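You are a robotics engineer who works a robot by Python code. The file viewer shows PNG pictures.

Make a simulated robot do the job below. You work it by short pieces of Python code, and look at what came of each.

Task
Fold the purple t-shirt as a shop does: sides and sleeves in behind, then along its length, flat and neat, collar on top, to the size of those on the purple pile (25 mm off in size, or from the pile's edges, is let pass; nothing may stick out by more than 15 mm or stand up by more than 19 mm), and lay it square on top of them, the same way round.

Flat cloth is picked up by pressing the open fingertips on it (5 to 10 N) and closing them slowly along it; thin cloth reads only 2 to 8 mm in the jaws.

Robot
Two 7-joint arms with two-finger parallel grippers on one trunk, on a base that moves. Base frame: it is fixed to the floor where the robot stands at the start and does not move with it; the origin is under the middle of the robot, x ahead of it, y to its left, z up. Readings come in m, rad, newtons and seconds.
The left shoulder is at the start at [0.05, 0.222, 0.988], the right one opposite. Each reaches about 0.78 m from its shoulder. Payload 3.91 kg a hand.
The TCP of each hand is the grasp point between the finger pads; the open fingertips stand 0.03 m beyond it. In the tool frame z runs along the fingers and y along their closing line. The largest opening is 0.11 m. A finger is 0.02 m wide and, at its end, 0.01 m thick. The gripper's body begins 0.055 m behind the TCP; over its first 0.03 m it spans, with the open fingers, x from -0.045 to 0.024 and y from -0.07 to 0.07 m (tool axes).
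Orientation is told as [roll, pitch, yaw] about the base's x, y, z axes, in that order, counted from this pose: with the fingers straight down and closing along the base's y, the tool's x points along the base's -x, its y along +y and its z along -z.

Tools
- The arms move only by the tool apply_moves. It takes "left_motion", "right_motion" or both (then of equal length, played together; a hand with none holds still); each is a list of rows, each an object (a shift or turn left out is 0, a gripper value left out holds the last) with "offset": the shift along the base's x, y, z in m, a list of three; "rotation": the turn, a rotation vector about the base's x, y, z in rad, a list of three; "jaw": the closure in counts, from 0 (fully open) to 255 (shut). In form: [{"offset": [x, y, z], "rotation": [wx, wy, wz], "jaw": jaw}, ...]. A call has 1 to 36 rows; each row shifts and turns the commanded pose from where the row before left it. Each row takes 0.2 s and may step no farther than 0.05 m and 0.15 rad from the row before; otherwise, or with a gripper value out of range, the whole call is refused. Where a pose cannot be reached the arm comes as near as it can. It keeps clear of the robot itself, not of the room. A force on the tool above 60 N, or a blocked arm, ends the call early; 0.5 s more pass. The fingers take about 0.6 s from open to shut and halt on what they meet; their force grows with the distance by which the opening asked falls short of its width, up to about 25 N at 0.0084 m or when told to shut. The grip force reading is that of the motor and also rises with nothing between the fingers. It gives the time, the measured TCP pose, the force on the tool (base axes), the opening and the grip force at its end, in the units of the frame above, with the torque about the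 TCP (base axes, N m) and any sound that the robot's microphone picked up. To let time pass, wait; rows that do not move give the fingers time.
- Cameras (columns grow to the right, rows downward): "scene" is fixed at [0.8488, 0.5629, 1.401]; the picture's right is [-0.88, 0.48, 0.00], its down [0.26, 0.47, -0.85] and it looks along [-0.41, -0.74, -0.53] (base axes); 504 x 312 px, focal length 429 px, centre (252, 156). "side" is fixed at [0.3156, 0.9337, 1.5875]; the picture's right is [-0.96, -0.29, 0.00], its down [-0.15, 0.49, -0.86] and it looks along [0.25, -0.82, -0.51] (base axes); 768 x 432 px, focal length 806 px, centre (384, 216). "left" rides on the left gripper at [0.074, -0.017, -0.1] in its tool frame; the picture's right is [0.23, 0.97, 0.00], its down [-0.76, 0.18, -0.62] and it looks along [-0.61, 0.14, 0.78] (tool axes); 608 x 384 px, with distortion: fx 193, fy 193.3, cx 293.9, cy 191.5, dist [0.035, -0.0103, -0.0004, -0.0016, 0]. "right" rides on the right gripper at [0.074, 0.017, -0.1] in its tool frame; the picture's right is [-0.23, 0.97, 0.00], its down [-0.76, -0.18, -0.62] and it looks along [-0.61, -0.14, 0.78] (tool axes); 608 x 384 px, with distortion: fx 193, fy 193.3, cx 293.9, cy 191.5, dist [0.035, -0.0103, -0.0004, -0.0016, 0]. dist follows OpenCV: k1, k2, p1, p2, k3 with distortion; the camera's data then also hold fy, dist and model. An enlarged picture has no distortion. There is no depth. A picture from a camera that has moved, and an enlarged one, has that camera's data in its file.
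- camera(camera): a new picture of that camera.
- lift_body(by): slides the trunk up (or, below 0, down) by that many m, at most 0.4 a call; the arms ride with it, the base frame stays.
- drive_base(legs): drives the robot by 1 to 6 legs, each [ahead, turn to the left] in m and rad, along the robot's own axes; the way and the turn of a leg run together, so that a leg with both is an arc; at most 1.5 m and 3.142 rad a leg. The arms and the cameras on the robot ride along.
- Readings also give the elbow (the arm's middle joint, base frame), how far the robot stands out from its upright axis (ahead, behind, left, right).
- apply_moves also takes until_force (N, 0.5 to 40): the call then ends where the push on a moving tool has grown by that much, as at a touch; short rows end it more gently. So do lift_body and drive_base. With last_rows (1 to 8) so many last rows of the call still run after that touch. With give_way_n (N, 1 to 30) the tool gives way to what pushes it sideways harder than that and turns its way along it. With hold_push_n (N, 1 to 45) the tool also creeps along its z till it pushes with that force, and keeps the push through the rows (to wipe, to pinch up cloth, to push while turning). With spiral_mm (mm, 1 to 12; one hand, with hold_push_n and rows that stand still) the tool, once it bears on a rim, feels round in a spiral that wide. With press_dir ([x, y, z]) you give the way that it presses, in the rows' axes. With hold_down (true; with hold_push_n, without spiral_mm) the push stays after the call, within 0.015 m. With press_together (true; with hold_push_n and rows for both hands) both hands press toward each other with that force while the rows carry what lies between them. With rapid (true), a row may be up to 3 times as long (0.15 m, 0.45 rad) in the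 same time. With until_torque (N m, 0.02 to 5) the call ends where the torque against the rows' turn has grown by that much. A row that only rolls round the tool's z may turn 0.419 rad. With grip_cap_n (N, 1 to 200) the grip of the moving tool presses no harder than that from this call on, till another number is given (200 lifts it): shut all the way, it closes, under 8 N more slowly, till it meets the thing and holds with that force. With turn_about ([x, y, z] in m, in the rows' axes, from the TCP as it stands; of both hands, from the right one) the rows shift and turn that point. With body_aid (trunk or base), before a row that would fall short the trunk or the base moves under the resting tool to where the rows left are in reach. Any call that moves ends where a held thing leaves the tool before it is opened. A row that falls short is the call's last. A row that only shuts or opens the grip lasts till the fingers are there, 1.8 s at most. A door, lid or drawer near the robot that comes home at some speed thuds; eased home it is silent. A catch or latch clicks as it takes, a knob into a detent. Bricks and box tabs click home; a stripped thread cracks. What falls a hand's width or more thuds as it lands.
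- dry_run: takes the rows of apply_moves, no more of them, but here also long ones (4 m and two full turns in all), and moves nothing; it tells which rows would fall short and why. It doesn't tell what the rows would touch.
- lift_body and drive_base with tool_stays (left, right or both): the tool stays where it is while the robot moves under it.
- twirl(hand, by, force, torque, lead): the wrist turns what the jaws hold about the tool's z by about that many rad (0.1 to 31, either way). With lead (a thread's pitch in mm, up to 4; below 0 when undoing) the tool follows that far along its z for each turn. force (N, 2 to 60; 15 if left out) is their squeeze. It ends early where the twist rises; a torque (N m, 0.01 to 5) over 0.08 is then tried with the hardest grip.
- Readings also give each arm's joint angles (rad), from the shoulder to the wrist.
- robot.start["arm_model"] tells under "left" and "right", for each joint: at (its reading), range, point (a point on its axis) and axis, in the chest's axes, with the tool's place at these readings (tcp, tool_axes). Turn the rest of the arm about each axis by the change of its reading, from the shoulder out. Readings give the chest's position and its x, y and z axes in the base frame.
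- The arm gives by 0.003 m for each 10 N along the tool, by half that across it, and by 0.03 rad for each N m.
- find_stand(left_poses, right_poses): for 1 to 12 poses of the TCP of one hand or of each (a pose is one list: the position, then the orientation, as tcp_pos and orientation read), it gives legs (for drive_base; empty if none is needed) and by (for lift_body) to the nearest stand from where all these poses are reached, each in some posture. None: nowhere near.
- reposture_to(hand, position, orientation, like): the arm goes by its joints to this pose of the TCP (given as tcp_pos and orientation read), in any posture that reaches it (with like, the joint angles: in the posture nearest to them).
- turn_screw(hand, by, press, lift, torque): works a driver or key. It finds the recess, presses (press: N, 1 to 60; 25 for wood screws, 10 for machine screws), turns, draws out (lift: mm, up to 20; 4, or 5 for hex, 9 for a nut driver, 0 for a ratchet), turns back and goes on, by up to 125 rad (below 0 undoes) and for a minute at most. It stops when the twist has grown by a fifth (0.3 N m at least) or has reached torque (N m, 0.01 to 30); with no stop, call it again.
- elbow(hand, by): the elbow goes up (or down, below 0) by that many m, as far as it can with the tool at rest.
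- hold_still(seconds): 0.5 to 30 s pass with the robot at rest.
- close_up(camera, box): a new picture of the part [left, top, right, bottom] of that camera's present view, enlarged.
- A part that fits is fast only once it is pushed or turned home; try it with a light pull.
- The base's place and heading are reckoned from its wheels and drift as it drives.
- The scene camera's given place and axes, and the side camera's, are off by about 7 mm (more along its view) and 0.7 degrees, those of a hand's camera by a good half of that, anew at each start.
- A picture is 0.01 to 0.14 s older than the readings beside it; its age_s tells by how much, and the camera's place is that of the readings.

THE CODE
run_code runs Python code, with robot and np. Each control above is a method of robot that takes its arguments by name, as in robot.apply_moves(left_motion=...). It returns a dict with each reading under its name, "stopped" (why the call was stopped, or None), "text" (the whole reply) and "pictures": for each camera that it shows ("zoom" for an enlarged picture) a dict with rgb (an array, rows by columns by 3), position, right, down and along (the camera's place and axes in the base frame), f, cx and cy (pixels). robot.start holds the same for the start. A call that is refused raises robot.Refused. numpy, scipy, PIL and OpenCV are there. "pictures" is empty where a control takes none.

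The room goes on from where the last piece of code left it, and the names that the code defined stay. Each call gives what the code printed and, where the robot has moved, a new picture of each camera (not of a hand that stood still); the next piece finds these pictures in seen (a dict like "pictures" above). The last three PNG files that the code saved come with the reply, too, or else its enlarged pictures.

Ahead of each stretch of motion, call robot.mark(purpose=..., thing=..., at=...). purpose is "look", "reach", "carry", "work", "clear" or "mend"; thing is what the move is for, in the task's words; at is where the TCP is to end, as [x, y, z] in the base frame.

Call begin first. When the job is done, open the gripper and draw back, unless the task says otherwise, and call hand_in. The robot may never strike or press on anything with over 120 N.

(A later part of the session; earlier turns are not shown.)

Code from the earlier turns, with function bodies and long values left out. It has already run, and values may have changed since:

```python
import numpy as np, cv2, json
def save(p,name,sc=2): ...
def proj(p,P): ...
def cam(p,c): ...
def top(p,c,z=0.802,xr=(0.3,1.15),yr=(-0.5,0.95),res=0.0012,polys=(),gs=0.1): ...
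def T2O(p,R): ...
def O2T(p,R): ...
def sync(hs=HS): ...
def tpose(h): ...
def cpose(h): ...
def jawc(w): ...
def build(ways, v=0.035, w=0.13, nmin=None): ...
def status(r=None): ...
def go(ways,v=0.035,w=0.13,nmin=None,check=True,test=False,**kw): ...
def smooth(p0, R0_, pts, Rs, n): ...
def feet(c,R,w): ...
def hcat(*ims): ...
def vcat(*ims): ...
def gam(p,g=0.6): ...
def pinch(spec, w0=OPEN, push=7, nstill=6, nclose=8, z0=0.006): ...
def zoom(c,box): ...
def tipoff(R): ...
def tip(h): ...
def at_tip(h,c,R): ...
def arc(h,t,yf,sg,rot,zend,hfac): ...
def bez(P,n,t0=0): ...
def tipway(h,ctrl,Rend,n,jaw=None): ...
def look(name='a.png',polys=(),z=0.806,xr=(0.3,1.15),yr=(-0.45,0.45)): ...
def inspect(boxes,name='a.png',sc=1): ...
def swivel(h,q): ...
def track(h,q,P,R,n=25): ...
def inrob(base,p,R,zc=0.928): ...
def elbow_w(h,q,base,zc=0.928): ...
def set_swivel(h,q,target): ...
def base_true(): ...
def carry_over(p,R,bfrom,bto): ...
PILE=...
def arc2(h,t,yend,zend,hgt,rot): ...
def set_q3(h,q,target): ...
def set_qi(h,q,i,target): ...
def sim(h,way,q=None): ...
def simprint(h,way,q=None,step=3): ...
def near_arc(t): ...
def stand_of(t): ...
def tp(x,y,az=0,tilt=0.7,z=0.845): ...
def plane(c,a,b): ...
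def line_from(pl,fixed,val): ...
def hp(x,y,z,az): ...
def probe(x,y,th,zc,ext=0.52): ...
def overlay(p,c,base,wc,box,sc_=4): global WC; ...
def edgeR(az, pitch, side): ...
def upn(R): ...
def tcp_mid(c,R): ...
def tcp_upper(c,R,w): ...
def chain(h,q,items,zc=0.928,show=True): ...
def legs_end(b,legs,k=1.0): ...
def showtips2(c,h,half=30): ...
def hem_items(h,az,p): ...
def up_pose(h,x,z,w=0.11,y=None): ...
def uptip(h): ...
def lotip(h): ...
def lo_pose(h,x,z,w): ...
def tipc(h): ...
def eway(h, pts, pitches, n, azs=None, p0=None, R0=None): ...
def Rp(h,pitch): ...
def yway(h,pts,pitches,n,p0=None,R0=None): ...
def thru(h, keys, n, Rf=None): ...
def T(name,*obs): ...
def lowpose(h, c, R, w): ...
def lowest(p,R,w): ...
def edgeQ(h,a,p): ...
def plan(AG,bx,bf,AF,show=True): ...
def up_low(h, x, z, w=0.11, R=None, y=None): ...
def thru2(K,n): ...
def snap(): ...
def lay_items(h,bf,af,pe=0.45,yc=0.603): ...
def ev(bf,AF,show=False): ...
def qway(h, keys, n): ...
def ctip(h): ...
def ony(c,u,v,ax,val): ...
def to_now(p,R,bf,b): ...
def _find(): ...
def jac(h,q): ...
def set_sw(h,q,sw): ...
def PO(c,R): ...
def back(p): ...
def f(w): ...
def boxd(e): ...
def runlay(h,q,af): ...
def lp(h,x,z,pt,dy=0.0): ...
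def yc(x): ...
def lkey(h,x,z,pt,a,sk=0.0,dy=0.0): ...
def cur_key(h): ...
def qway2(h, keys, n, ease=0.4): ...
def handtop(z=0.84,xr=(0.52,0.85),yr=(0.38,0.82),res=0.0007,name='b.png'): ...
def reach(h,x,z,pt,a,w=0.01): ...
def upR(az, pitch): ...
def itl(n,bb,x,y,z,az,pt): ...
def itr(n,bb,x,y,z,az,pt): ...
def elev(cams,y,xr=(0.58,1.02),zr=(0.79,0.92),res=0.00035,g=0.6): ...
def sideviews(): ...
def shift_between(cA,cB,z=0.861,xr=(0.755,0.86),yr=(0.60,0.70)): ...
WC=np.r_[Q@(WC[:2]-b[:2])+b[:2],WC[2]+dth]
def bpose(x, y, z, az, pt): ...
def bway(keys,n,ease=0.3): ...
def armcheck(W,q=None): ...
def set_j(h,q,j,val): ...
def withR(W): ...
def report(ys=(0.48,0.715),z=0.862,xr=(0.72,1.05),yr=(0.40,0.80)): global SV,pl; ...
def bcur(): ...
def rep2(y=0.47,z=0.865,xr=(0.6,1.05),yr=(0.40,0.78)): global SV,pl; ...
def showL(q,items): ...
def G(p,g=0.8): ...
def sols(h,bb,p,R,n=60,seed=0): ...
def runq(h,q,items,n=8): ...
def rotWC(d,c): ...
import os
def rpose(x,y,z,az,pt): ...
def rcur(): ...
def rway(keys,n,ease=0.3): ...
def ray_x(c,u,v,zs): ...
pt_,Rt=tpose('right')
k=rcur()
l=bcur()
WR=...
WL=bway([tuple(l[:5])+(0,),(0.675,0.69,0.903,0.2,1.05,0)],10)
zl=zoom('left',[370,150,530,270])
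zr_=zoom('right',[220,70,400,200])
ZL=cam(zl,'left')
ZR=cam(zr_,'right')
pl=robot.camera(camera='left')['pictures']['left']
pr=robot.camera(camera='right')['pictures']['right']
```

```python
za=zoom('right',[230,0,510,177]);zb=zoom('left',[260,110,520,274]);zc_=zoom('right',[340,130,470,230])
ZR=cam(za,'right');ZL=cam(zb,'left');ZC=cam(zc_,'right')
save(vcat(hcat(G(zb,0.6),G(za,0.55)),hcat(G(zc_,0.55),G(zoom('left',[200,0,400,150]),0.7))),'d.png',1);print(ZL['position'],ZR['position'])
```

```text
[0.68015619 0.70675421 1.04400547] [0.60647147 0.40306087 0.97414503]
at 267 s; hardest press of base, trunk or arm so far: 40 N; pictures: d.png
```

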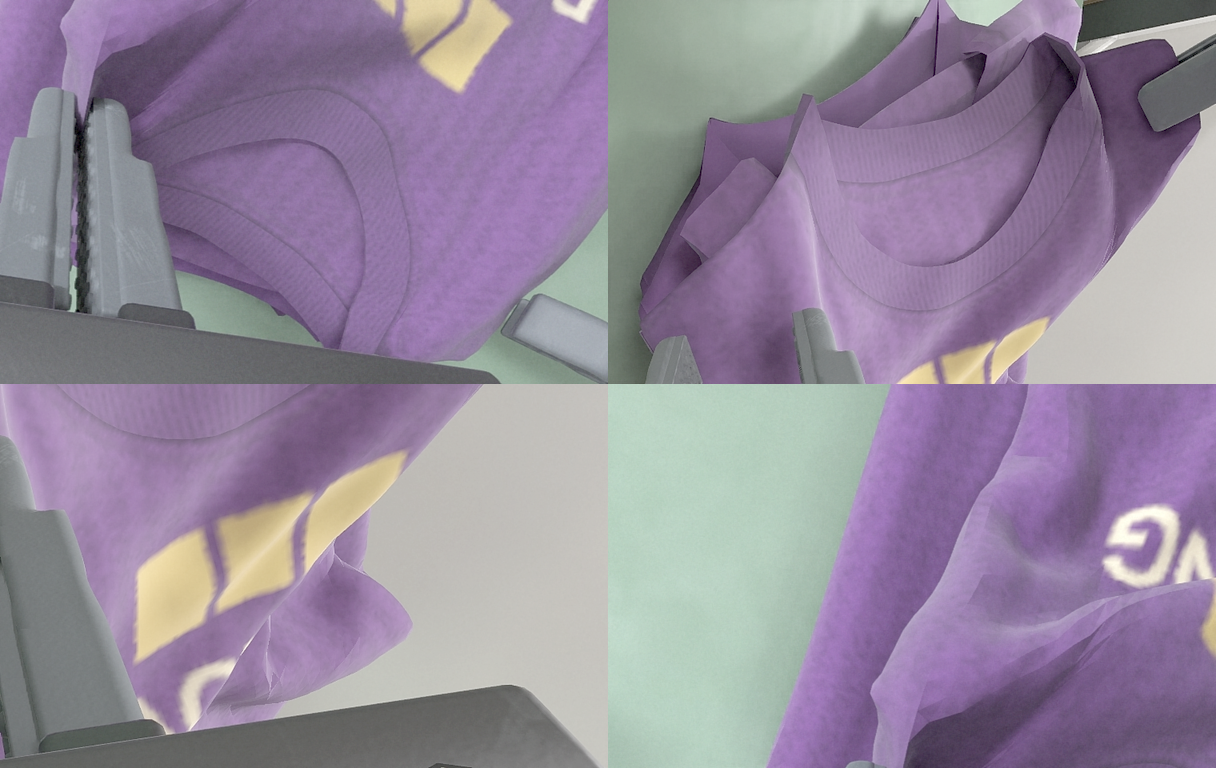

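```python
T('collar cross R',(ZL,351,312),(ZR,230,180))
T('yellow near-right',(ZL,461,92),(ZC,137,188))
T('yellow far-right',(ZL,511,22),(ZC,135,278))
T('seam at band',(ZL,378,355),(ZR,182,152))
T('shoulder edge',(ZL,465,359),(ZR,95,265))
for uv in ((437,35),(475,65),(562,42),(200,96),(35,330)):
    print(uv,ray_x(ZR,*uv,(0.85,0.865,0.875,0.885,0.9,0.915)))
print('hump',ray_x(ZC,411,242,(0.885,0.895,0.905)))
```

```text
collar cross R (array([0.65450792, 0.53354118, 0.85653495]), [array([ 1.3, -1.3]), array([-0.2, -2.6])])
yellow near-right (array([0.7596837 , 0.54260496, 0.86624309]), [array([-0.8,  0.4]), array([0.4, 0.9])])
yellow far-right (array([0.79321485, 0.53669163, 0.86692956]), [array([-0.9,  0.4]), array([0.4, 0.8])])
seam at band (array([0.63880104, 0.51154806, 0.85800869]), [array([-0.6,  0.7]), array([0.1, 1.5])])
shoulder edge (array([0.65330298, 0.46646517, 0.85889179]), [array([ 1.1, -0.8]), array([-0.5, -2.2])])
(437, 35) [[0.653, 0.708, 0.85], [0.647, 0.671, 0.865], [0.643, 0.647, 0.875], [0.64, 0.622, 0.885], [0.634, 0.585, 0.9], [0.628, 0.548, 0.915]]
(475, 65) [[0.68, 0.766, 0.85], [0.671, 0.722, 0.865], [0.665, 0.693, 0.875], [0.659, 0.664, 0.885], [0.65, 0.62, 0.9], [0.642, 0.576, 0.915]]
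(562, 42) [[0.709, 0.933, 0.85], [0.696, 0.869, 0.865], [0.688, 0.827, 0.875], [0.68, 0.784, 0.885], [0.668, 0.72, 0.9], [0.655, 0.656, 0.915]]
(200, 96) [[0.628, 0.532, 0.85], [0.625, 0.517, 0.865], [0.624, 0.506, 0.875], [0.622, 0.496, 0.885], [0.619, 0.48, 0.9], [0.617, 0.465, 0.915]]
(35, 330) [[0.665, 0.442, 0.85], [0.658, 0.438, 0.865], [0.653, 0.434, 0.875], [0.648, 0.431, 0.885], [0.641, 0.427, 0.9], [0.634, 0.422, 0.915]]
hump [[0.935, 0.733, 0.885], [0.898, 0.696, 0.895], [0.862, 0.659, 0.905]]
at 267 s; hardest press of base, trunk or arm so far: 40 N; pictures: none, as the robot has not moved
```

```python
k=rcur()
for az,pt,z in ((1.42,0.35,0.88),(1.42,0.2,0.88),(1.5,0.15,0.88)):
    WR=rway([k,(0.682,0.42,0.875,1.46,0.75,0.045),(0.685,0.34,0.885,1.38,0.45,0.08),(0.685,0.275,z,az,pt,0.11)],12)
    print(az,pt);simprint('right',[x[:2] for x in WR],step=2)
```

```text
1.42 0.35
   [ 2.    0.19 -1.84  1.36 -1.19  0.71 -1.48] e0.0001 elbow [ 0.637 -0.006  1.044] sw 23 rob [ 0.32 -0.26  0.12]
   [ 2.05  0.33 -1.91  1.59 -1.3   0.55 -1.33] e0.0000 elbow [ 0.643 -0.051  1.053] sw 24 rob [ 0.31 -0.3   0.13]
   [ 2.15  0.46 -2.04  1.8  -1.6   0.32 -1.  ] e0.0000 elbow [ 0.637 -0.093  1.068] sw 29 rob [ 0.29 -0.34  0.14]
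   [ 2.08  0.63 -1.99  1.96 -2.03  0.31 -0.68] e0.0001 elbow [ 0.645 -0.139  1.041] sw 22 rob [ 0.27 -0.38  0.12]
   [ 2.03  0.78 -1.97  2.06 -2.15  0.28 -0.67] e0.0000 elbow [ 0.643 -0.18   1.018] sw 17 rob [ 0.25 -0.42  0.09]
   [ 2.07  0.89 -2.05  2.12 -2.13  0.19 -0.74] e0.0001 elbow [ 0.632 -0.211  1.014] sw 17 rob [ 0.23 -0.44  0.09]
1.42 0.2
   [ 2.    0.19 -1.84  1.37 -1.19  0.71 -1.47] e0.0001 elbow [ 0.637 -0.008  1.044] sw 23 rob [ 0.32 -0.26  0.12]
   [ 2.06  0.35 -1.91  1.6  -1.31  0.54 -1.32] e0.0000 elbow [ 0.642 -0.055  1.054] sw 25 rob [ 0.31 -0.31  0.13]
   [ 2.15  0.47 -2.05  1.81 -1.61  0.32 -0.98] e0.0000 elbow [ 0.637 -0.098  1.069] sw 29 rob [ 0.28 -0.34  0.14]
   [ 2.04  0.67 -1.96  1.98 -2.11  0.32 -0.65] e0.0000 elbow [ 0.648 -0.148  1.031] sw 19 rob [ 0.27 -0.39  0.1 ]
   [ 1.87  0.85 -1.84  2.09 -2.36  0.29 -0.58] e0.0002 elbow [ 0.648 -0.193  0.983] sw 10 rob [ 0.25 -0.43  0.06]
   [ 1.71  0.98 -1.74  2.15 -2.51  0.2  -0.57] e0.0001 elbow [ 0.638 -0.225  0.949] sw 5 rob [ 0.23 -0.46  0.02]
1.5 0.15
   [ 2.    0.2  -1.85  1.38 -1.19  0.7  -1.47] e0.0001 elbow [ 0.638 -0.009  1.045] sw 23 rob [ 0.32 -0.26  0.12]
   [ 2.06  0.36 -1.92  1.62 -1.32  0.52 -1.3 ] e0.0000 elbow [ 0.642 -0.059  1.055] sw 25 rob [ 0.3  -0.31  0.13]
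   [ 2.16  0.49 -2.06  1.84 -1.67  0.31 -0.93] e0.0000 elbow [ 0.636 -0.103  1.069] sw 29 rob [ 0.28 -0.35  0.14]
   [ 2.01  0.7  -1.94  2.   -2.16  0.32 -0.63] e0.0000 elbow [ 0.649 -0.155  1.022] sw 18 rob [ 0.27 -0.4   0.1 ]
   [ 1.84  0.87 -1.84  2.08 -2.36  0.22 -0.62] e0.0001 elbow [ 0.647 -0.199  0.977] sw 10 rob [ 0.25 -0.44  0.05]
   [ 1.72  0.98 -1.8   2.09 -2.45  0.04 -0.66] e0.0001 elbow [ 0.638 -0.227  0.949] sw 7 rob [ 0.23 -0.46  0.02]
at 267 s; hardest press of base, trunk or arm so far: 40 N; pictures: none, as the robot has not moved
```

```python
k=rcur();l=bcur()
WR=rway([k,(0.682,0.42,0.875,1.46,0.75,0.045),(0.685,0.34,0.885,1.38,0.45,0.08),(0.685,0.275,0.879,1.42,0.22,0.11)],12)
WL=bway([tuple(l[:5])+(0,),(0.658,0.707,0.888,0.15,1.0,0)],12)
armcheck(WL)
robot.mark(purpose='mend',thing='purple t-shirt, left shoulder',at=[float(x) for x in WL[-1][0]])
r=go({'right':WR,'left':WL})
def sideviews():
    return [cam(robot.camera(camera='right')['pictures']['right'],'right')]+[cam(zoom('right',bx),'right') for bx in ([240,0,380,88],[250,70,380,152],[260,135,380,211])]
SV=sideviews();pl=robot.camera(camera='left')['pictures']['left']
save(vcat(elev(SV,0.47,zr=(0.81,0.92)),elev(SV,0.70,zr=(0.83,0.93)),hcat(top(gam(pl,0.7),'left',0.865,(0.6,1.0),(0.40,0.78),0.0007,(PILE,),0.05),G(pl,0.7))),'a.png',1)
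```

```text
over shirt 0.157 elbow over table 0.126 box 0.138 err 0.0000 margin 0.64
t 270.2 stopped None chest [0.239, 0.0973, 0.9267]
left tcp [0.6505 0.7065 0.9181] err [ 0.2  0.7 -0.5] 0.004 F [0.9, -2.9, 0.4] w 0.004 25.3 elbow [0.287, 0.593, 0.992] q [1.874, 0.815, -1.569, 0.932, -1.447, 1.309, -0.161]
right tcp [0.6802 0.2457 0.8861] err [-0.4 -0.4  0.6] 0.0 F [-0.5, 2.6, 1.9] w 0.1094 0.0 elbow [0.646, -0.214, 0.955] q [1.751, 0.974, -1.775, 2.145, -2.459, 0.204, -0.602]
["left joints allow a turn about the tool's z of: [2.793, -3.142]", "right joints allow a turn about the tool's z of: [5.061, -2.793]", 'hardest press of base, trunk or arm so far: 40 N', 'stops so far: 3']
at 270 s; hardest press of base, trunk or arm so far: 40 N; pictures: scene, right, left, side, a.png
```

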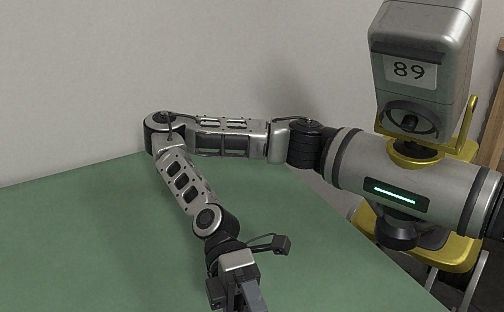

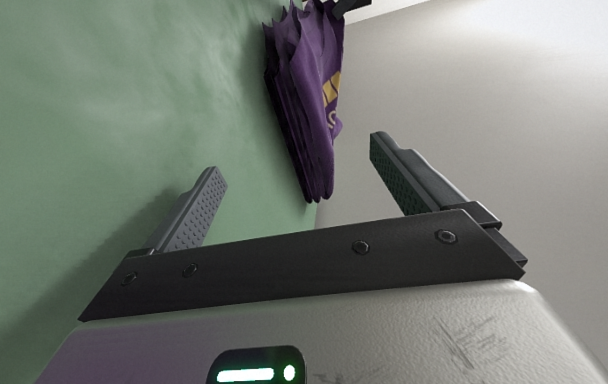

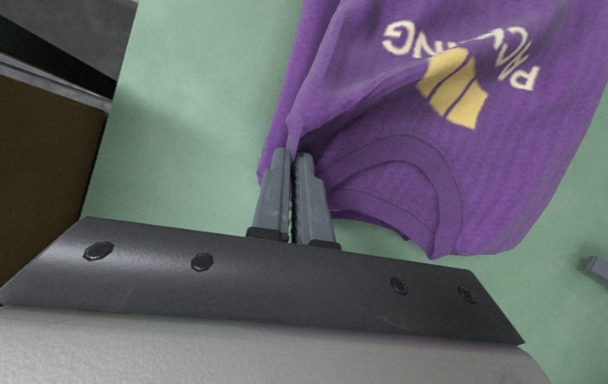

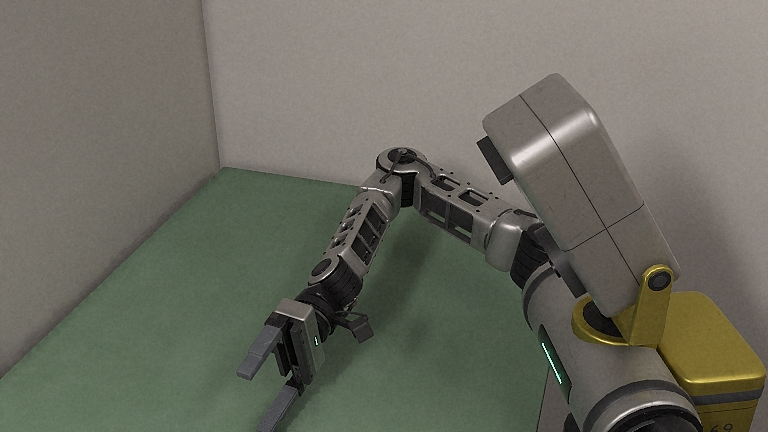

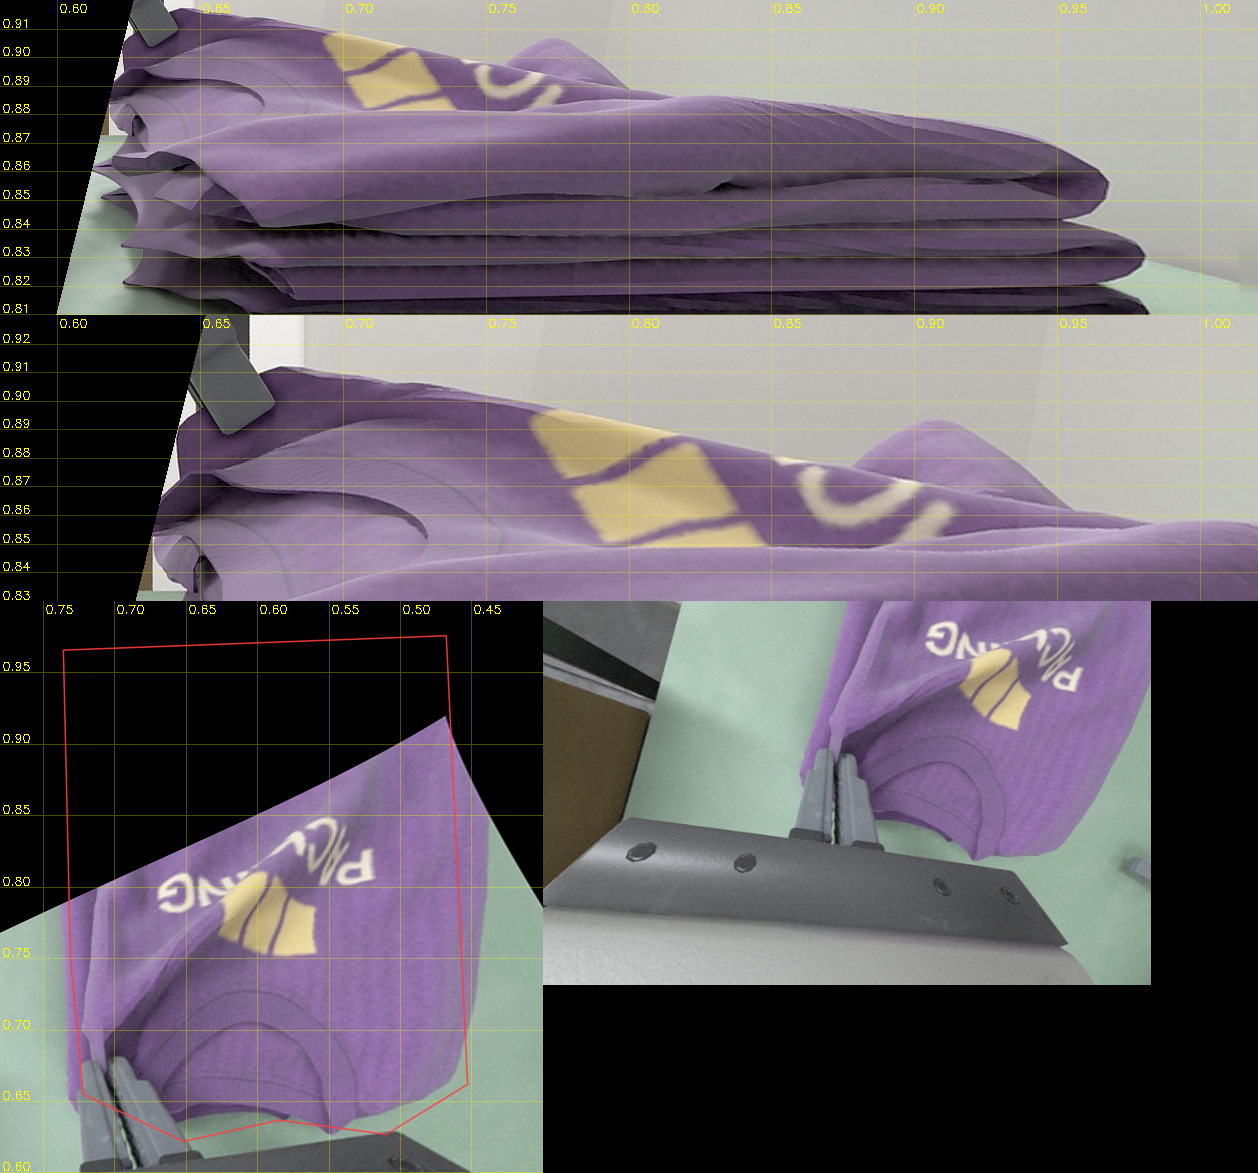

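```python
def rot90(im): return np.ascontiguousarray(np.rot90(im,1))
ims=[G(zoom('right',bx),0.5) for bx in ([255,30,356,94],[265,85,366,149],[275,140,376,204])]
save(hcat(*[rot90(i) for i in ims]),'b.png',1)
```

```text
at 270 s; hardest press of base, trunk or arm so far: 40 N; pictures: b.png
```

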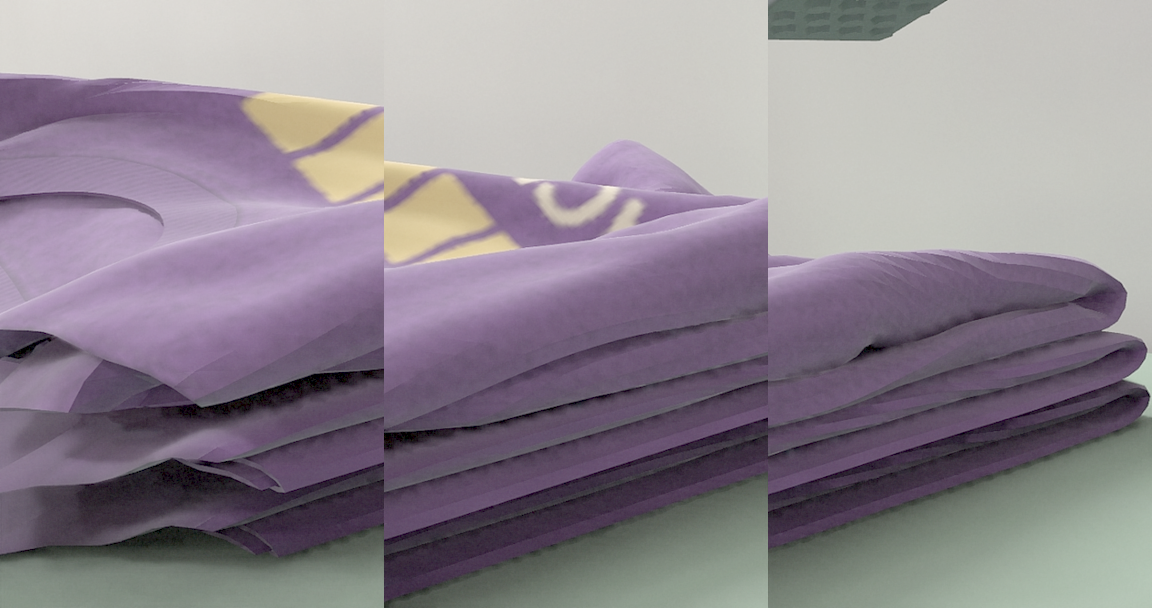

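```python
import types
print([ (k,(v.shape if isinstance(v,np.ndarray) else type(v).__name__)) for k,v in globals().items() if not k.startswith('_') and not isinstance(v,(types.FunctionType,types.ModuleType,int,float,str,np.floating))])
print(os.listdir('.'))
WCs=WC.copy()
save(hcat(top(robot.start['pictures']['side'],'side',0.802,(0.3,1.15),(-0.45,0.45),0.0013,(),0.05),top(robot.start['pictures']['scene'],'scene',0.802,(0.3,1.15),(-0.45,0.45),0.0013,(),0.05)),'c.png',1)
```

```text
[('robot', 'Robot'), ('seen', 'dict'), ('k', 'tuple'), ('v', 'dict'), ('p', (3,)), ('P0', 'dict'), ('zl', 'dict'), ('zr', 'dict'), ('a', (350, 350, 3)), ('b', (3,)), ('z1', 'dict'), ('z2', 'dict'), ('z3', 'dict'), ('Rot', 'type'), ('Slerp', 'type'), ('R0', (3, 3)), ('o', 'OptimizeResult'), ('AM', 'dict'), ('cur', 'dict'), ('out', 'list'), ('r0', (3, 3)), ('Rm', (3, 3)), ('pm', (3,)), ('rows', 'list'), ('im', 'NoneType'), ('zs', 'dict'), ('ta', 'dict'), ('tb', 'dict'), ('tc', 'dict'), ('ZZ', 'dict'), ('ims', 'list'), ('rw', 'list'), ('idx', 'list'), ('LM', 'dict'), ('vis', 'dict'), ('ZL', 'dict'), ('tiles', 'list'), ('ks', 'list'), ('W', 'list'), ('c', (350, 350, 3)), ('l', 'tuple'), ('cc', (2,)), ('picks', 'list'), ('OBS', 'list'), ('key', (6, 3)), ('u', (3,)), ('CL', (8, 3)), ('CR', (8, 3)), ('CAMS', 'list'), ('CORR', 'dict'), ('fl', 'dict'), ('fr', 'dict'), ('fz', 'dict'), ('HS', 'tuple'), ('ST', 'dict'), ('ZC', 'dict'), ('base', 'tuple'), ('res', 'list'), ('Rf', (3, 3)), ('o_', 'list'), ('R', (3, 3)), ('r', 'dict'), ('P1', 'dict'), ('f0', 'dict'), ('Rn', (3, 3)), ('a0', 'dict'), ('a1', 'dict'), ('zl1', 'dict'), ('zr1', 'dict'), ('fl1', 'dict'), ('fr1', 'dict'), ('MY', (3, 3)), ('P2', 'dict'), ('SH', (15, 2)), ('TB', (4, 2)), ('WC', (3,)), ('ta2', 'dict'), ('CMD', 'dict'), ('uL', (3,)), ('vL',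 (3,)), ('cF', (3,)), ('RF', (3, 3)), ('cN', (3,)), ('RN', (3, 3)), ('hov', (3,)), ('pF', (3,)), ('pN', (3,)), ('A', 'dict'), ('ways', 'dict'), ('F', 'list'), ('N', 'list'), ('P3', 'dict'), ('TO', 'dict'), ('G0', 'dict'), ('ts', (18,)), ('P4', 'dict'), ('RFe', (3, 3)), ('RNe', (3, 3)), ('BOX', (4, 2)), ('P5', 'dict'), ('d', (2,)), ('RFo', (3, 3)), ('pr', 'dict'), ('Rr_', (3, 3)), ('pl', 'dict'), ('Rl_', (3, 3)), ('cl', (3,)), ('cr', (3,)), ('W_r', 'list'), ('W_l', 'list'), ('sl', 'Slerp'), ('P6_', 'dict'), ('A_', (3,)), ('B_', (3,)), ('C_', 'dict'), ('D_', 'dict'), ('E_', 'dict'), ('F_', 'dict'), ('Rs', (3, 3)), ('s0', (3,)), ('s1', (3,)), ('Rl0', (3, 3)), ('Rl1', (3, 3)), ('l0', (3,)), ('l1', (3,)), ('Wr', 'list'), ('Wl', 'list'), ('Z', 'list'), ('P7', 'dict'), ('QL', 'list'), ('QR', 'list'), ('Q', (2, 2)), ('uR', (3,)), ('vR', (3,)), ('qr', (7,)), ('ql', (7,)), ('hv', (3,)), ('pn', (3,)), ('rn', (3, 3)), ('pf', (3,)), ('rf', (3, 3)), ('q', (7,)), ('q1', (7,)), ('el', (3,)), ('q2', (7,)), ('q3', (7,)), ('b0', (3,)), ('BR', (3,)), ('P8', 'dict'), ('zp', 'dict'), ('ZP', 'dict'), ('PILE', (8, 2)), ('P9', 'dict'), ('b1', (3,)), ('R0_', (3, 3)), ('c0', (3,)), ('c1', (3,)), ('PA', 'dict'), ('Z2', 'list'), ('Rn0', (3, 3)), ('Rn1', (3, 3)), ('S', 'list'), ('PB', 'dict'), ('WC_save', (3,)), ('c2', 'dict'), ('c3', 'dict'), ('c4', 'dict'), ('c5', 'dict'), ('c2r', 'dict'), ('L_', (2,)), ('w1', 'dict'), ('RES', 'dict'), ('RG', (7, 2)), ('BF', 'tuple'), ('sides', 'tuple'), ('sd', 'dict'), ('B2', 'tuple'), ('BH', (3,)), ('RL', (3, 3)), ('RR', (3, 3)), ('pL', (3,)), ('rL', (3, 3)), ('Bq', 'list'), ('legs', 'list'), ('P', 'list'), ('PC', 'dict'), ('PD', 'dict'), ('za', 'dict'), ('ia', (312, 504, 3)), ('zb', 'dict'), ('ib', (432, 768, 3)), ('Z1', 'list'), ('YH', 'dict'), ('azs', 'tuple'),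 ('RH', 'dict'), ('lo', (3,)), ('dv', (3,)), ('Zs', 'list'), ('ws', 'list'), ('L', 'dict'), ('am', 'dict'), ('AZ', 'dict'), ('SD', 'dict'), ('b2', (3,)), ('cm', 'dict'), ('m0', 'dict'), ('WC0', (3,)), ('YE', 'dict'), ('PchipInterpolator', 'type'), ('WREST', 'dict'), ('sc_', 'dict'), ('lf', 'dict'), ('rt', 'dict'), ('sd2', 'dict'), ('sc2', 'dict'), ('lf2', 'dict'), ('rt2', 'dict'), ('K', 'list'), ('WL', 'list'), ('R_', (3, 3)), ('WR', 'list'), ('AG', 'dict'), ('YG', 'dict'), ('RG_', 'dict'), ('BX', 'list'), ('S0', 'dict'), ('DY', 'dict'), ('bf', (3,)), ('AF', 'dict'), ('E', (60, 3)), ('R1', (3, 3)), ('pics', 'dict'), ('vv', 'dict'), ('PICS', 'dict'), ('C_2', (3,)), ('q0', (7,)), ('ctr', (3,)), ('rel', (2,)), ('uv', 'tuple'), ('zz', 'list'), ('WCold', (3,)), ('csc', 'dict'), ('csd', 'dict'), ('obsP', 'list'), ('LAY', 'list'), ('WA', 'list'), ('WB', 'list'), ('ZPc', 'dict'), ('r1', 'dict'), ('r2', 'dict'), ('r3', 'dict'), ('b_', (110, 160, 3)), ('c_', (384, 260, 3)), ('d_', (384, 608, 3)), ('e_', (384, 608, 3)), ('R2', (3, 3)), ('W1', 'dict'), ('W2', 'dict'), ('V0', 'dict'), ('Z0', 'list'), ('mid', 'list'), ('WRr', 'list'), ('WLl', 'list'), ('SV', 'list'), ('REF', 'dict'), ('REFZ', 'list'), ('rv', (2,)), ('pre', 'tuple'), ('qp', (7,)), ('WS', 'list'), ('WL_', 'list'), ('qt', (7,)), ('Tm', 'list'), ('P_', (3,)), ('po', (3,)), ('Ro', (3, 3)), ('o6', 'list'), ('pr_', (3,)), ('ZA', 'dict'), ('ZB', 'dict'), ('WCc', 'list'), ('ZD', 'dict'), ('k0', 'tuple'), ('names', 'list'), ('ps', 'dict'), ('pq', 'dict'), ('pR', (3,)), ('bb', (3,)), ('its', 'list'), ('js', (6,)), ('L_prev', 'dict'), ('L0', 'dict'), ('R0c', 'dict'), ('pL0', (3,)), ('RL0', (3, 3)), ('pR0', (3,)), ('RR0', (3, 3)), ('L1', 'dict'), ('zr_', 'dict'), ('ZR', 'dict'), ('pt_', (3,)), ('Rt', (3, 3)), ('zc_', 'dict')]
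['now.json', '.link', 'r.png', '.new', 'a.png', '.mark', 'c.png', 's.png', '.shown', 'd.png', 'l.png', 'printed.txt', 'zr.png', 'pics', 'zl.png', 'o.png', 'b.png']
at 270 s; hardest press of base, trunk or arm so far: 40 N; pictures: c.png
```

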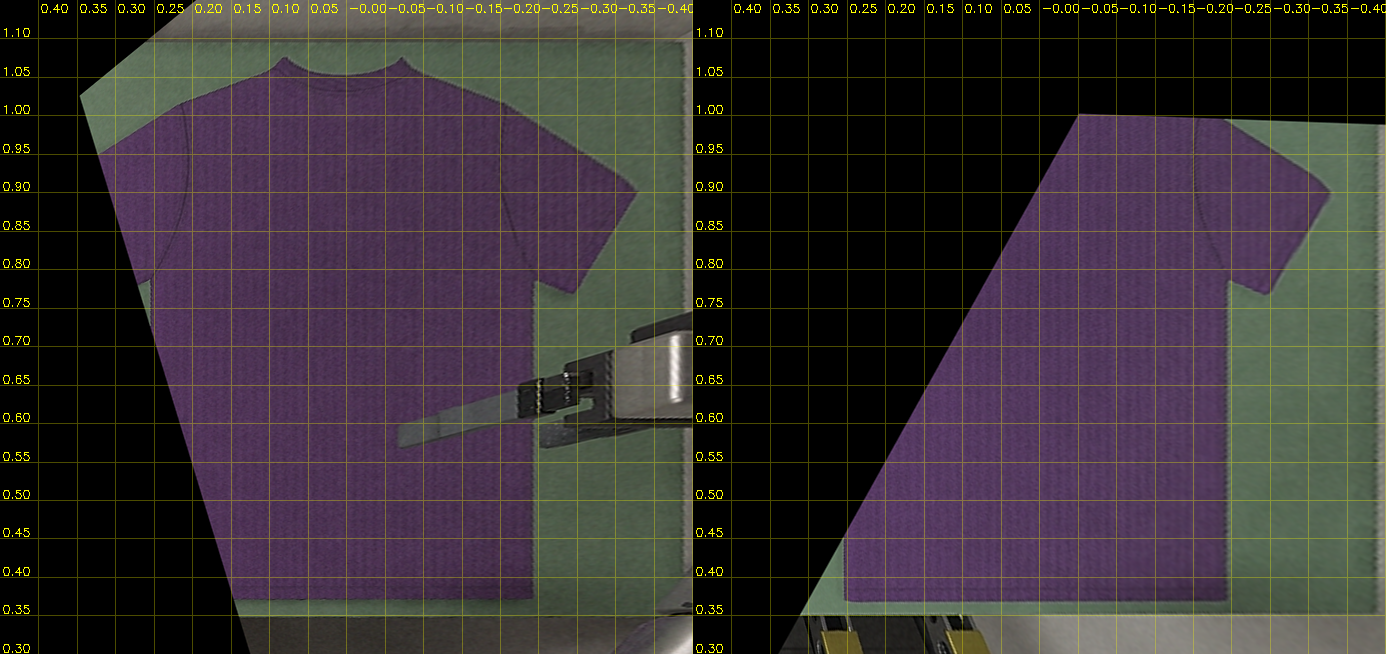

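```python
k=rcur();l=bcur();print(np.round(k,3),np.round(l,3))
WR1=rway([k,(0.70,0.35,0.915,1.25,0.42,0.06),(0.725,0.46,0.93,1.28,0.66,0.025),(0.735,0.525,0.905,1.3,0.76,0.014),(0.735,0.532,0.864,1.3,0.78,0.014)],17)
S=sim('right',[x[:2] for x in WR1]);simprint('right',[x[:2] for x in WR1],step=2)
WR2=rway([(0.735,0.532,0.864,1.3,0.78,0.014),(0.735,0.482,0.863,1.4,0.78,0.014)],8)
simprint('right',[x[:2] for x in WR2],q=S[-1][0],step=4)
WL1=bway([tuple(l[:5])+(0,),(0.66,0.70,0.878,0.15,1.0,0)],17)
q=armcheck(WL1)
WL2=bway([(0.66,0.70,0.878,0.15,1.0,0),(0.655,0.655,0.876,0.25,1.0,0)],8)
armcheck(WL2,q)
for x in WR1[3:]: print((x[0]+0.03*x[1][:,2]).round(3),x[2],end='; ')
```

```text
[0.685 0.275 0.879 1.42  0.22  0.109] [0.658 0.707 0.888 0.15  1.    0.004]
   [ 1.77  0.93 -1.76  2.14 -2.44  0.28 -0.58] e0.0000 elbow [ 0.642 -0.214  0.961] sw 6 rob [ 0.24 -0.45  0.03]
   [ 1.84  0.83 -1.75  2.1  -2.37  0.44 -0.53] e0.0001 elbow [ 0.651 -0.186  0.981] sw 8 rob [ 0.26 -0.43  0.05]
   [ 1.93  0.69 -1.76  2.   -2.23  0.53 -0.54] e0.0001 elbow [ 0.655 -0.149  1.009] sw 12 rob [ 0.28 -0.4   0.08]
   [ 2.02  0.53 -1.81  1.83 -1.98  0.54 -0.67] e0.0002 elbow [ 0.651 -0.108  1.037] sw 17 rob [ 0.29 -0.36  0.11]
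   [ 2.04  0.36 -1.81  1.59 -1.66  0.58 -0.95] e0.0000 elbow [ 0.645 -0.059  1.051] sw 20 rob [ 0.31 -0.31  0.12]
   [ 1.99  0.18 -1.74  1.29 -1.44  0.71 -1.21] e0.0000 elbow [ 0.637 -0.004  1.044] sw 18 rob [ 0.32 -0.26  0.12]
   [ 1.92 -0.04 -1.67  0.92 -1.32  0.84 -1.44] e0.0000 elbow [0.616 0.058 1.026] sw 14 rob [ 0.33 -0.19  0.1 ]
   [ 1.85 -0.24 -1.64  0.58 -1.27  0.92 -1.63] e0.0000 elbow [0.586 0.109 1.005] sw 11 rob [ 0.32 -0.13  0.08]
   [ 1.79 -0.26 -1.67  0.57 -1.29  0.88 -1.63] e0.0000 elbow [0.586 0.115 0.986] sw 11 rob [ 0.33 -0.13  0.06]
   [ 1.8  -0.11 -1.67  0.79 -1.3   0.85 -1.6 ] e0.0000 elbow [0.613 0.081 0.992] sw 11 rob [ 0.34 -0.17  0.07]
   [ 1.81  0.01 -1.67  0.94 -1.29  0.84 -1.62] e0.0000 elbow [0.631 0.051 0.994] sw 10 rob [ 0.34 -0.2   0.07]
over shirt 1.000 elbow over table 0.122 box 0.134 err 0.0002 margin 0.70
over shirt 1.000 elbow over table 0.122 box 0.115 err 0.0000 margin 0.73
[0.693 0.318 0.904] 77; [0.696 0.333 0.91 ] 97; [0.7   0.349 0.915] 115; [0.704 0.367 0.919] 133; [0.709 0.387 0.923] 150; [0.714 0.408 0.926] 165; [0.719 0.429 0.928] 180; [0.723 0.45  0.93 ] 192; [0.727 0.471 0.929] 203; [0.731 0.495 0.923] 213; [0.734 0.515 0.914] 220; [0.735 0.526 0.904] 223; [0.735 0.53  0.886] 223; [0.735 0.532 0.864] 223;
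at 270 s; hardest press of base, trunk or arm so far: 40 N; pictures: none, as the robot has not moved
```

```python
k=rcur();l=bcur()
WR1=rway([k,(0.70,0.35,0.915,1.25,0.40,0.06),(0.72,0.46,0.928,1.3,0.6,0.025),(0.727,0.523,0.905,1.33,0.68,0.014),(0.728,0.529,0.8655,1.33,0.70,0.014)],16)
simprint('right',[x[:2] for x in WR1],step=4)
WL1=bway([tuple(l[:5])+(0,),(0.66,0.70,0.878,0.13,1.05,0)],16);armcheck(WL1)
robot.mark(purpose='mend',thing='purple t-shirt, right side fold',at=[float(x) for x in WR1[-1][0]])
r=go({'right':WR1,'left':WL1})
print(lotip('right'))
save(hcat(G(zoom('left',[290,40,560,250]),0.65),G(zoom('right',[170,30,460,230]),0.55)),'d.png',1)
```

```text
[ 1.88  0.75 -1.74  2.05 -2.32  0.5  -0.51] e0.0001 elbow [ 0.655 -0.165  0.993] sw 9 rob [ 0.27 -0.41  0.07]
   [ 2.02  0.43 -1.81  1.69 -1.84  0.53 -0.8 ] e0.0000 elbow [ 0.649 -0.077  1.044] sw 19 rob [ 0.3  -0.33  0.12]
   [ 1.92  0.06 -1.7   1.1  -1.4   0.72 -1.34] e0.0000 elbow [0.629 0.033 1.027] sw 15 rob [ 0.33 -0.22  0.1 ]
   [ 1.79 -0.14 -1.69  0.79 -1.35  0.75 -1.53] e0.0000 elbow [0.608 0.089 0.988] sw 12 rob [ 0.34 -0.16  0.06]
over shirt 0.142 elbow over table 0.126 box 0.139 err 0.0000 margin 0.66
t 273.8 stopped None chest [0.2389, 0.0972, 0.927]
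left tcp [0.654  0.6995 0.9085] err [ 0.2  0.3 -0.5] 0.002 F [-1.2, -0.1, -1.1] w 0.004 25.6 elbow [0.297, 0.589, 0.992] q [1.862, 0.78, -1.576, 0.897, -1.44, 1.344, -0.178]
right tcp [0.7216 0.5069 0.8859] err [-1.   0.1  1.1] 0.003 F [-0.4, 2.0, 2.5] w 0.0126 0.0 elbow [0.61, 0.098, 0.991] q [1.801, -0.143, -1.709, 0.794, -1.321, 0.738, -1.531]
["left joints allow a turn about the tool's z of: [2.793, -3.142]", "right joints allow a turn about the tool's z of: [5.061, -1.396]", 'hardest press of base, trunk or arm so far: 40 N', 'stops so far: 3']
[0.72610645 0.52525031 0.86179669]
at 274 s; hardest press of base, trunk or arm so far: 40 N; pictures: scene, right, left, side, d.png
```

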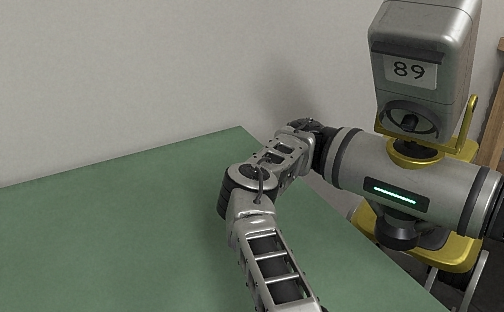

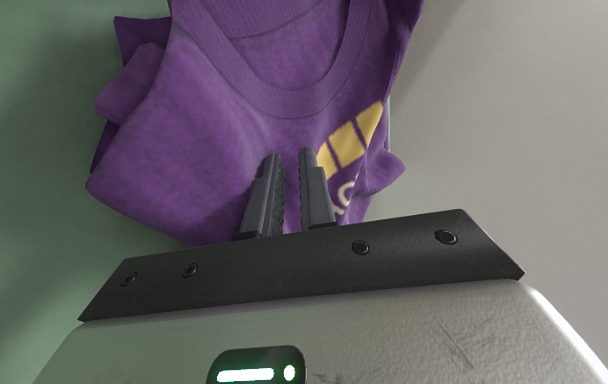

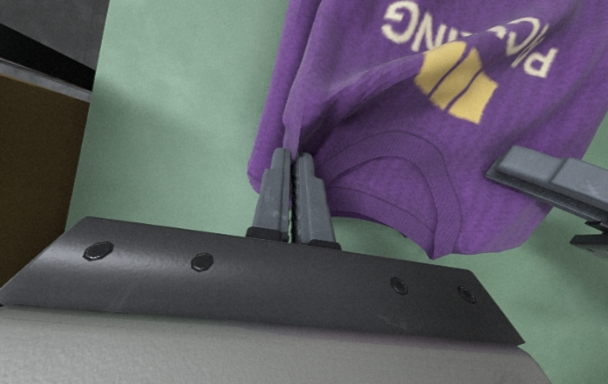

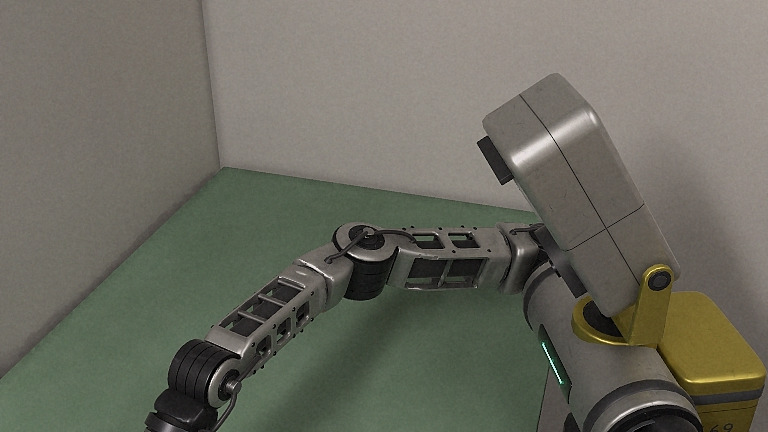

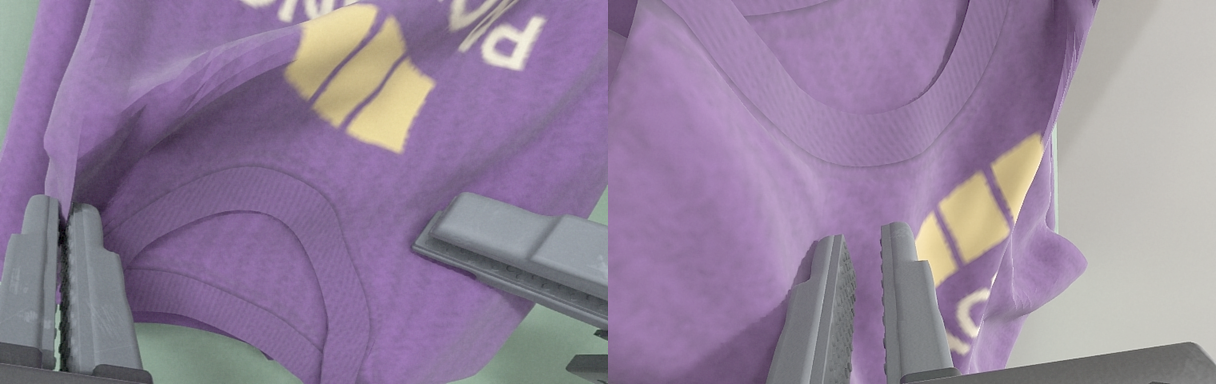

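```python
k=rcur();l=bcur()
WR2=rway([k,(0.728,0.524,0.8625,1.34,0.70,0.014),(0.729,0.479,0.8615,1.42,0.72,0.014)],9)
WL2=bway([tuple(l[:5])+(0,),(0.657,0.657,0.876,0.15,1.1,0)],9);armcheck(WL2)
robot.mark(purpose='mend',thing='purple t-shirt, right side fold',at=[float(x) for x in WR2[-1][0]])
r=go({'right':WR2,'left':WL2})
pl=robot.camera(camera='left')['pictures']['left']
save(hcat(top(gam(pl,0.7),'left',0.86,(0.6,0.95),(0.38,0.78),0.0007,(PILE,),0.05),G(zoom('right',[60,20,460,260]),0.55)),'a.png',1)
```

```text
over shirt 0.142 elbow over table 0.126 box 0.142 err 0.0000 margin 0.63
t 276.1 stopped None chest [0.239, 0.0973, 0.9269]
left tcp [0.6518 0.6565 0.9064] err [-0.6  0.1 -0.9] 0.003 F [-1.5, -0.5, -2.2] w 0.004 25.3 elbow [0.289, 0.591, 0.995] q [1.885, 0.805, -1.597, 1.091, -1.473, 1.379, 0.017]
right tcp [0.7256 0.4575 0.8823] err [-0.1  0.8  1. ] 0.003 F [-0.4, 4.4, 3.8] w 0.0122 0.0 elbow [0.642, 0.046, 0.994] q [1.805, 0.066, -1.688, 1.054, -1.307, 0.747, -1.585]
["left joints allow a turn about the tool's z of: [2.967, -2.967]", "right joints allow a turn about the tool's z of: [5.236, -1.396]", 'hardest press of base, trunk or arm so far: 40 N', 'stops so far: 3']
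at 276 s; hardest press of base, trunk or arm so far: 40 N; pictures: scene, right, left, side, a.png
```

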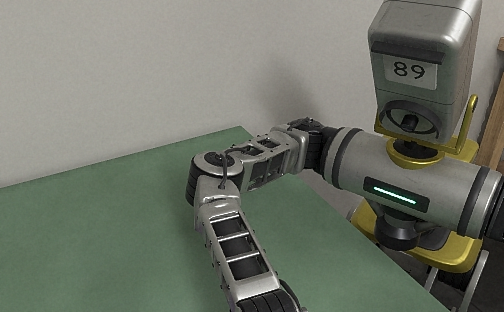

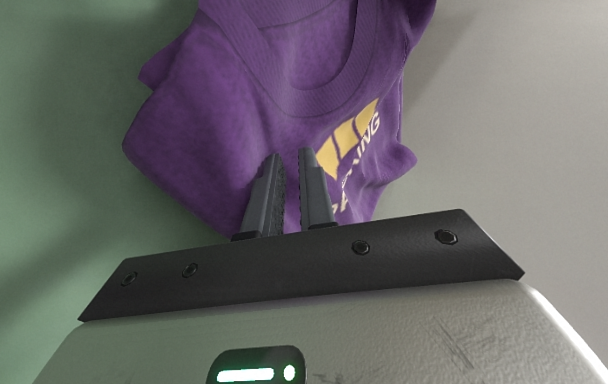

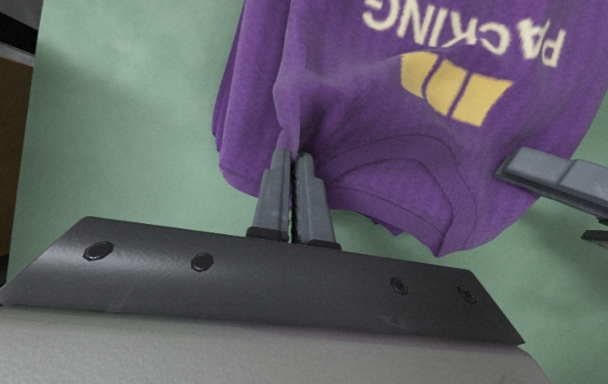

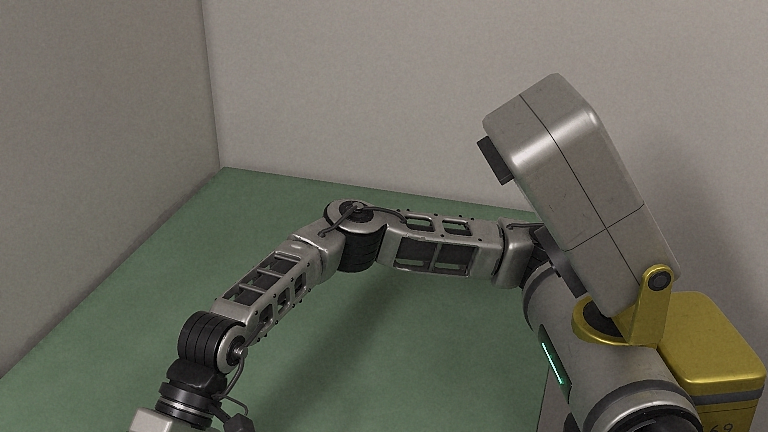

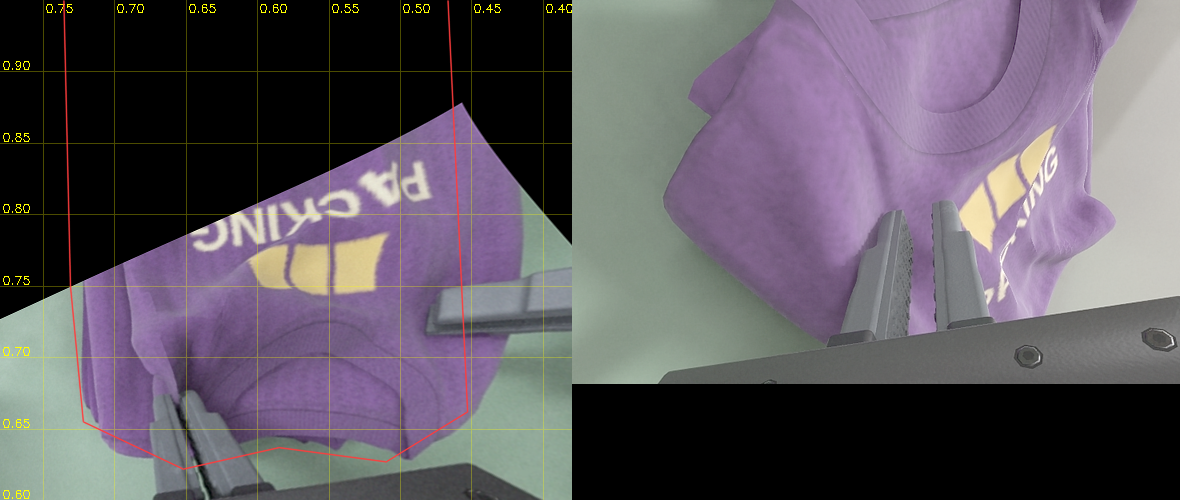

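```python
k=rcur()
WR3=rway([k,(0.731,0.475,0.898,1.42,0.70,0.016),(0.74,0.425,0.912,1.45,0.55,0.035),(0.745,0.385,0.893,1.48,0.42,0.055),(0.745,0.382,0.864,1.5,0.35,0.062)],12)
simprint('right',[x[:2] for x in WR3],step=3)
robot.mark(purpose='mend',thing='purple t-shirt, right side fold',at=[float(x) for x in WR3[-1][0]])
r=go({'right':WR3})
pl=robot.camera(camera='left')['pictures']['left'];pr=robot.camera(camera='right')['pictures']['right']
zr_=zoom('right',[160,20,460,230]);ZR=cam(zr_,'right');PL=cam(pl,'left')
save(vcat(hcat(top(gam(pl,0.7),'left',0.86,(0.6,0.95),(0.36,0.78),0.0007,(PILE,),0.05),G(zr_,0.55)),elev([cam(pr,'right'),ZR],0.425,zr=(0.80,0.90))),'b.png',1);print(uptip('right'),lotip('right'))
```

```text
[ 1.85  0.1  -1.65  1.06 -1.28  0.78 -1.6 ] e0.0000 elbow [0.639 0.025 1.009] sw 10 rob [ 0.34 -0.23  0.08]
   [ 1.83  0.33 -1.63  1.33 -1.32  0.64 -1.59] e0.0000 elbow [ 0.66  -0.039  1.001] sw 7 rob [ 0.33 -0.3   0.07]
   [ 1.75  0.52 -1.62  1.53 -1.35  0.49 -1.64] e0.0000 elbow [ 0.669 -0.094  0.974] sw 4 rob [ 0.31 -0.35  0.05]
   [ 1.62  0.57 -1.6   1.57 -1.36  0.35 -1.75] e0.0001 elbow [ 0.672 -0.107  0.939] sw 1 rob [ 0.31 -0.37  0.01]
t 279.0 stopped None chest [0.239, 0.0973, 0.9272]
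left tcp [0.6519 0.6564 0.9064] err [-0.5  0.  -0.9] 0.003 F [-0.6, -0.1, -1.7] w 0.004 24.6 elbow [0.289, 0.591, 0.995] q [1.885, 0.805, -1.597, 1.091, -1.473, 1.379, 0.016]
right tcp [0.7425 0.354  0.8746] err [-0.5  0.1  0.3] 0.003 F [-1.1, 2.3, 2.7] w 0.063 0.0 elbow [0.678, -0.096, 0.941] q [1.627, 0.565, -1.607, 1.573, -1.353, 0.351, -1.752]
["right joints allow a turn about the tool's z of: [6.283, -1.222]", 'hardest press of base, trunk or arm so far: 40 N', 'stops so far: 3']
[0.74522445 0.39290145 0.89379422] [0.74369952 0.37118697 0.83467438]
at 279 s; hardest press of base, trunk or arm so far: 40 N; pictures: scene, right, side, b.png
```

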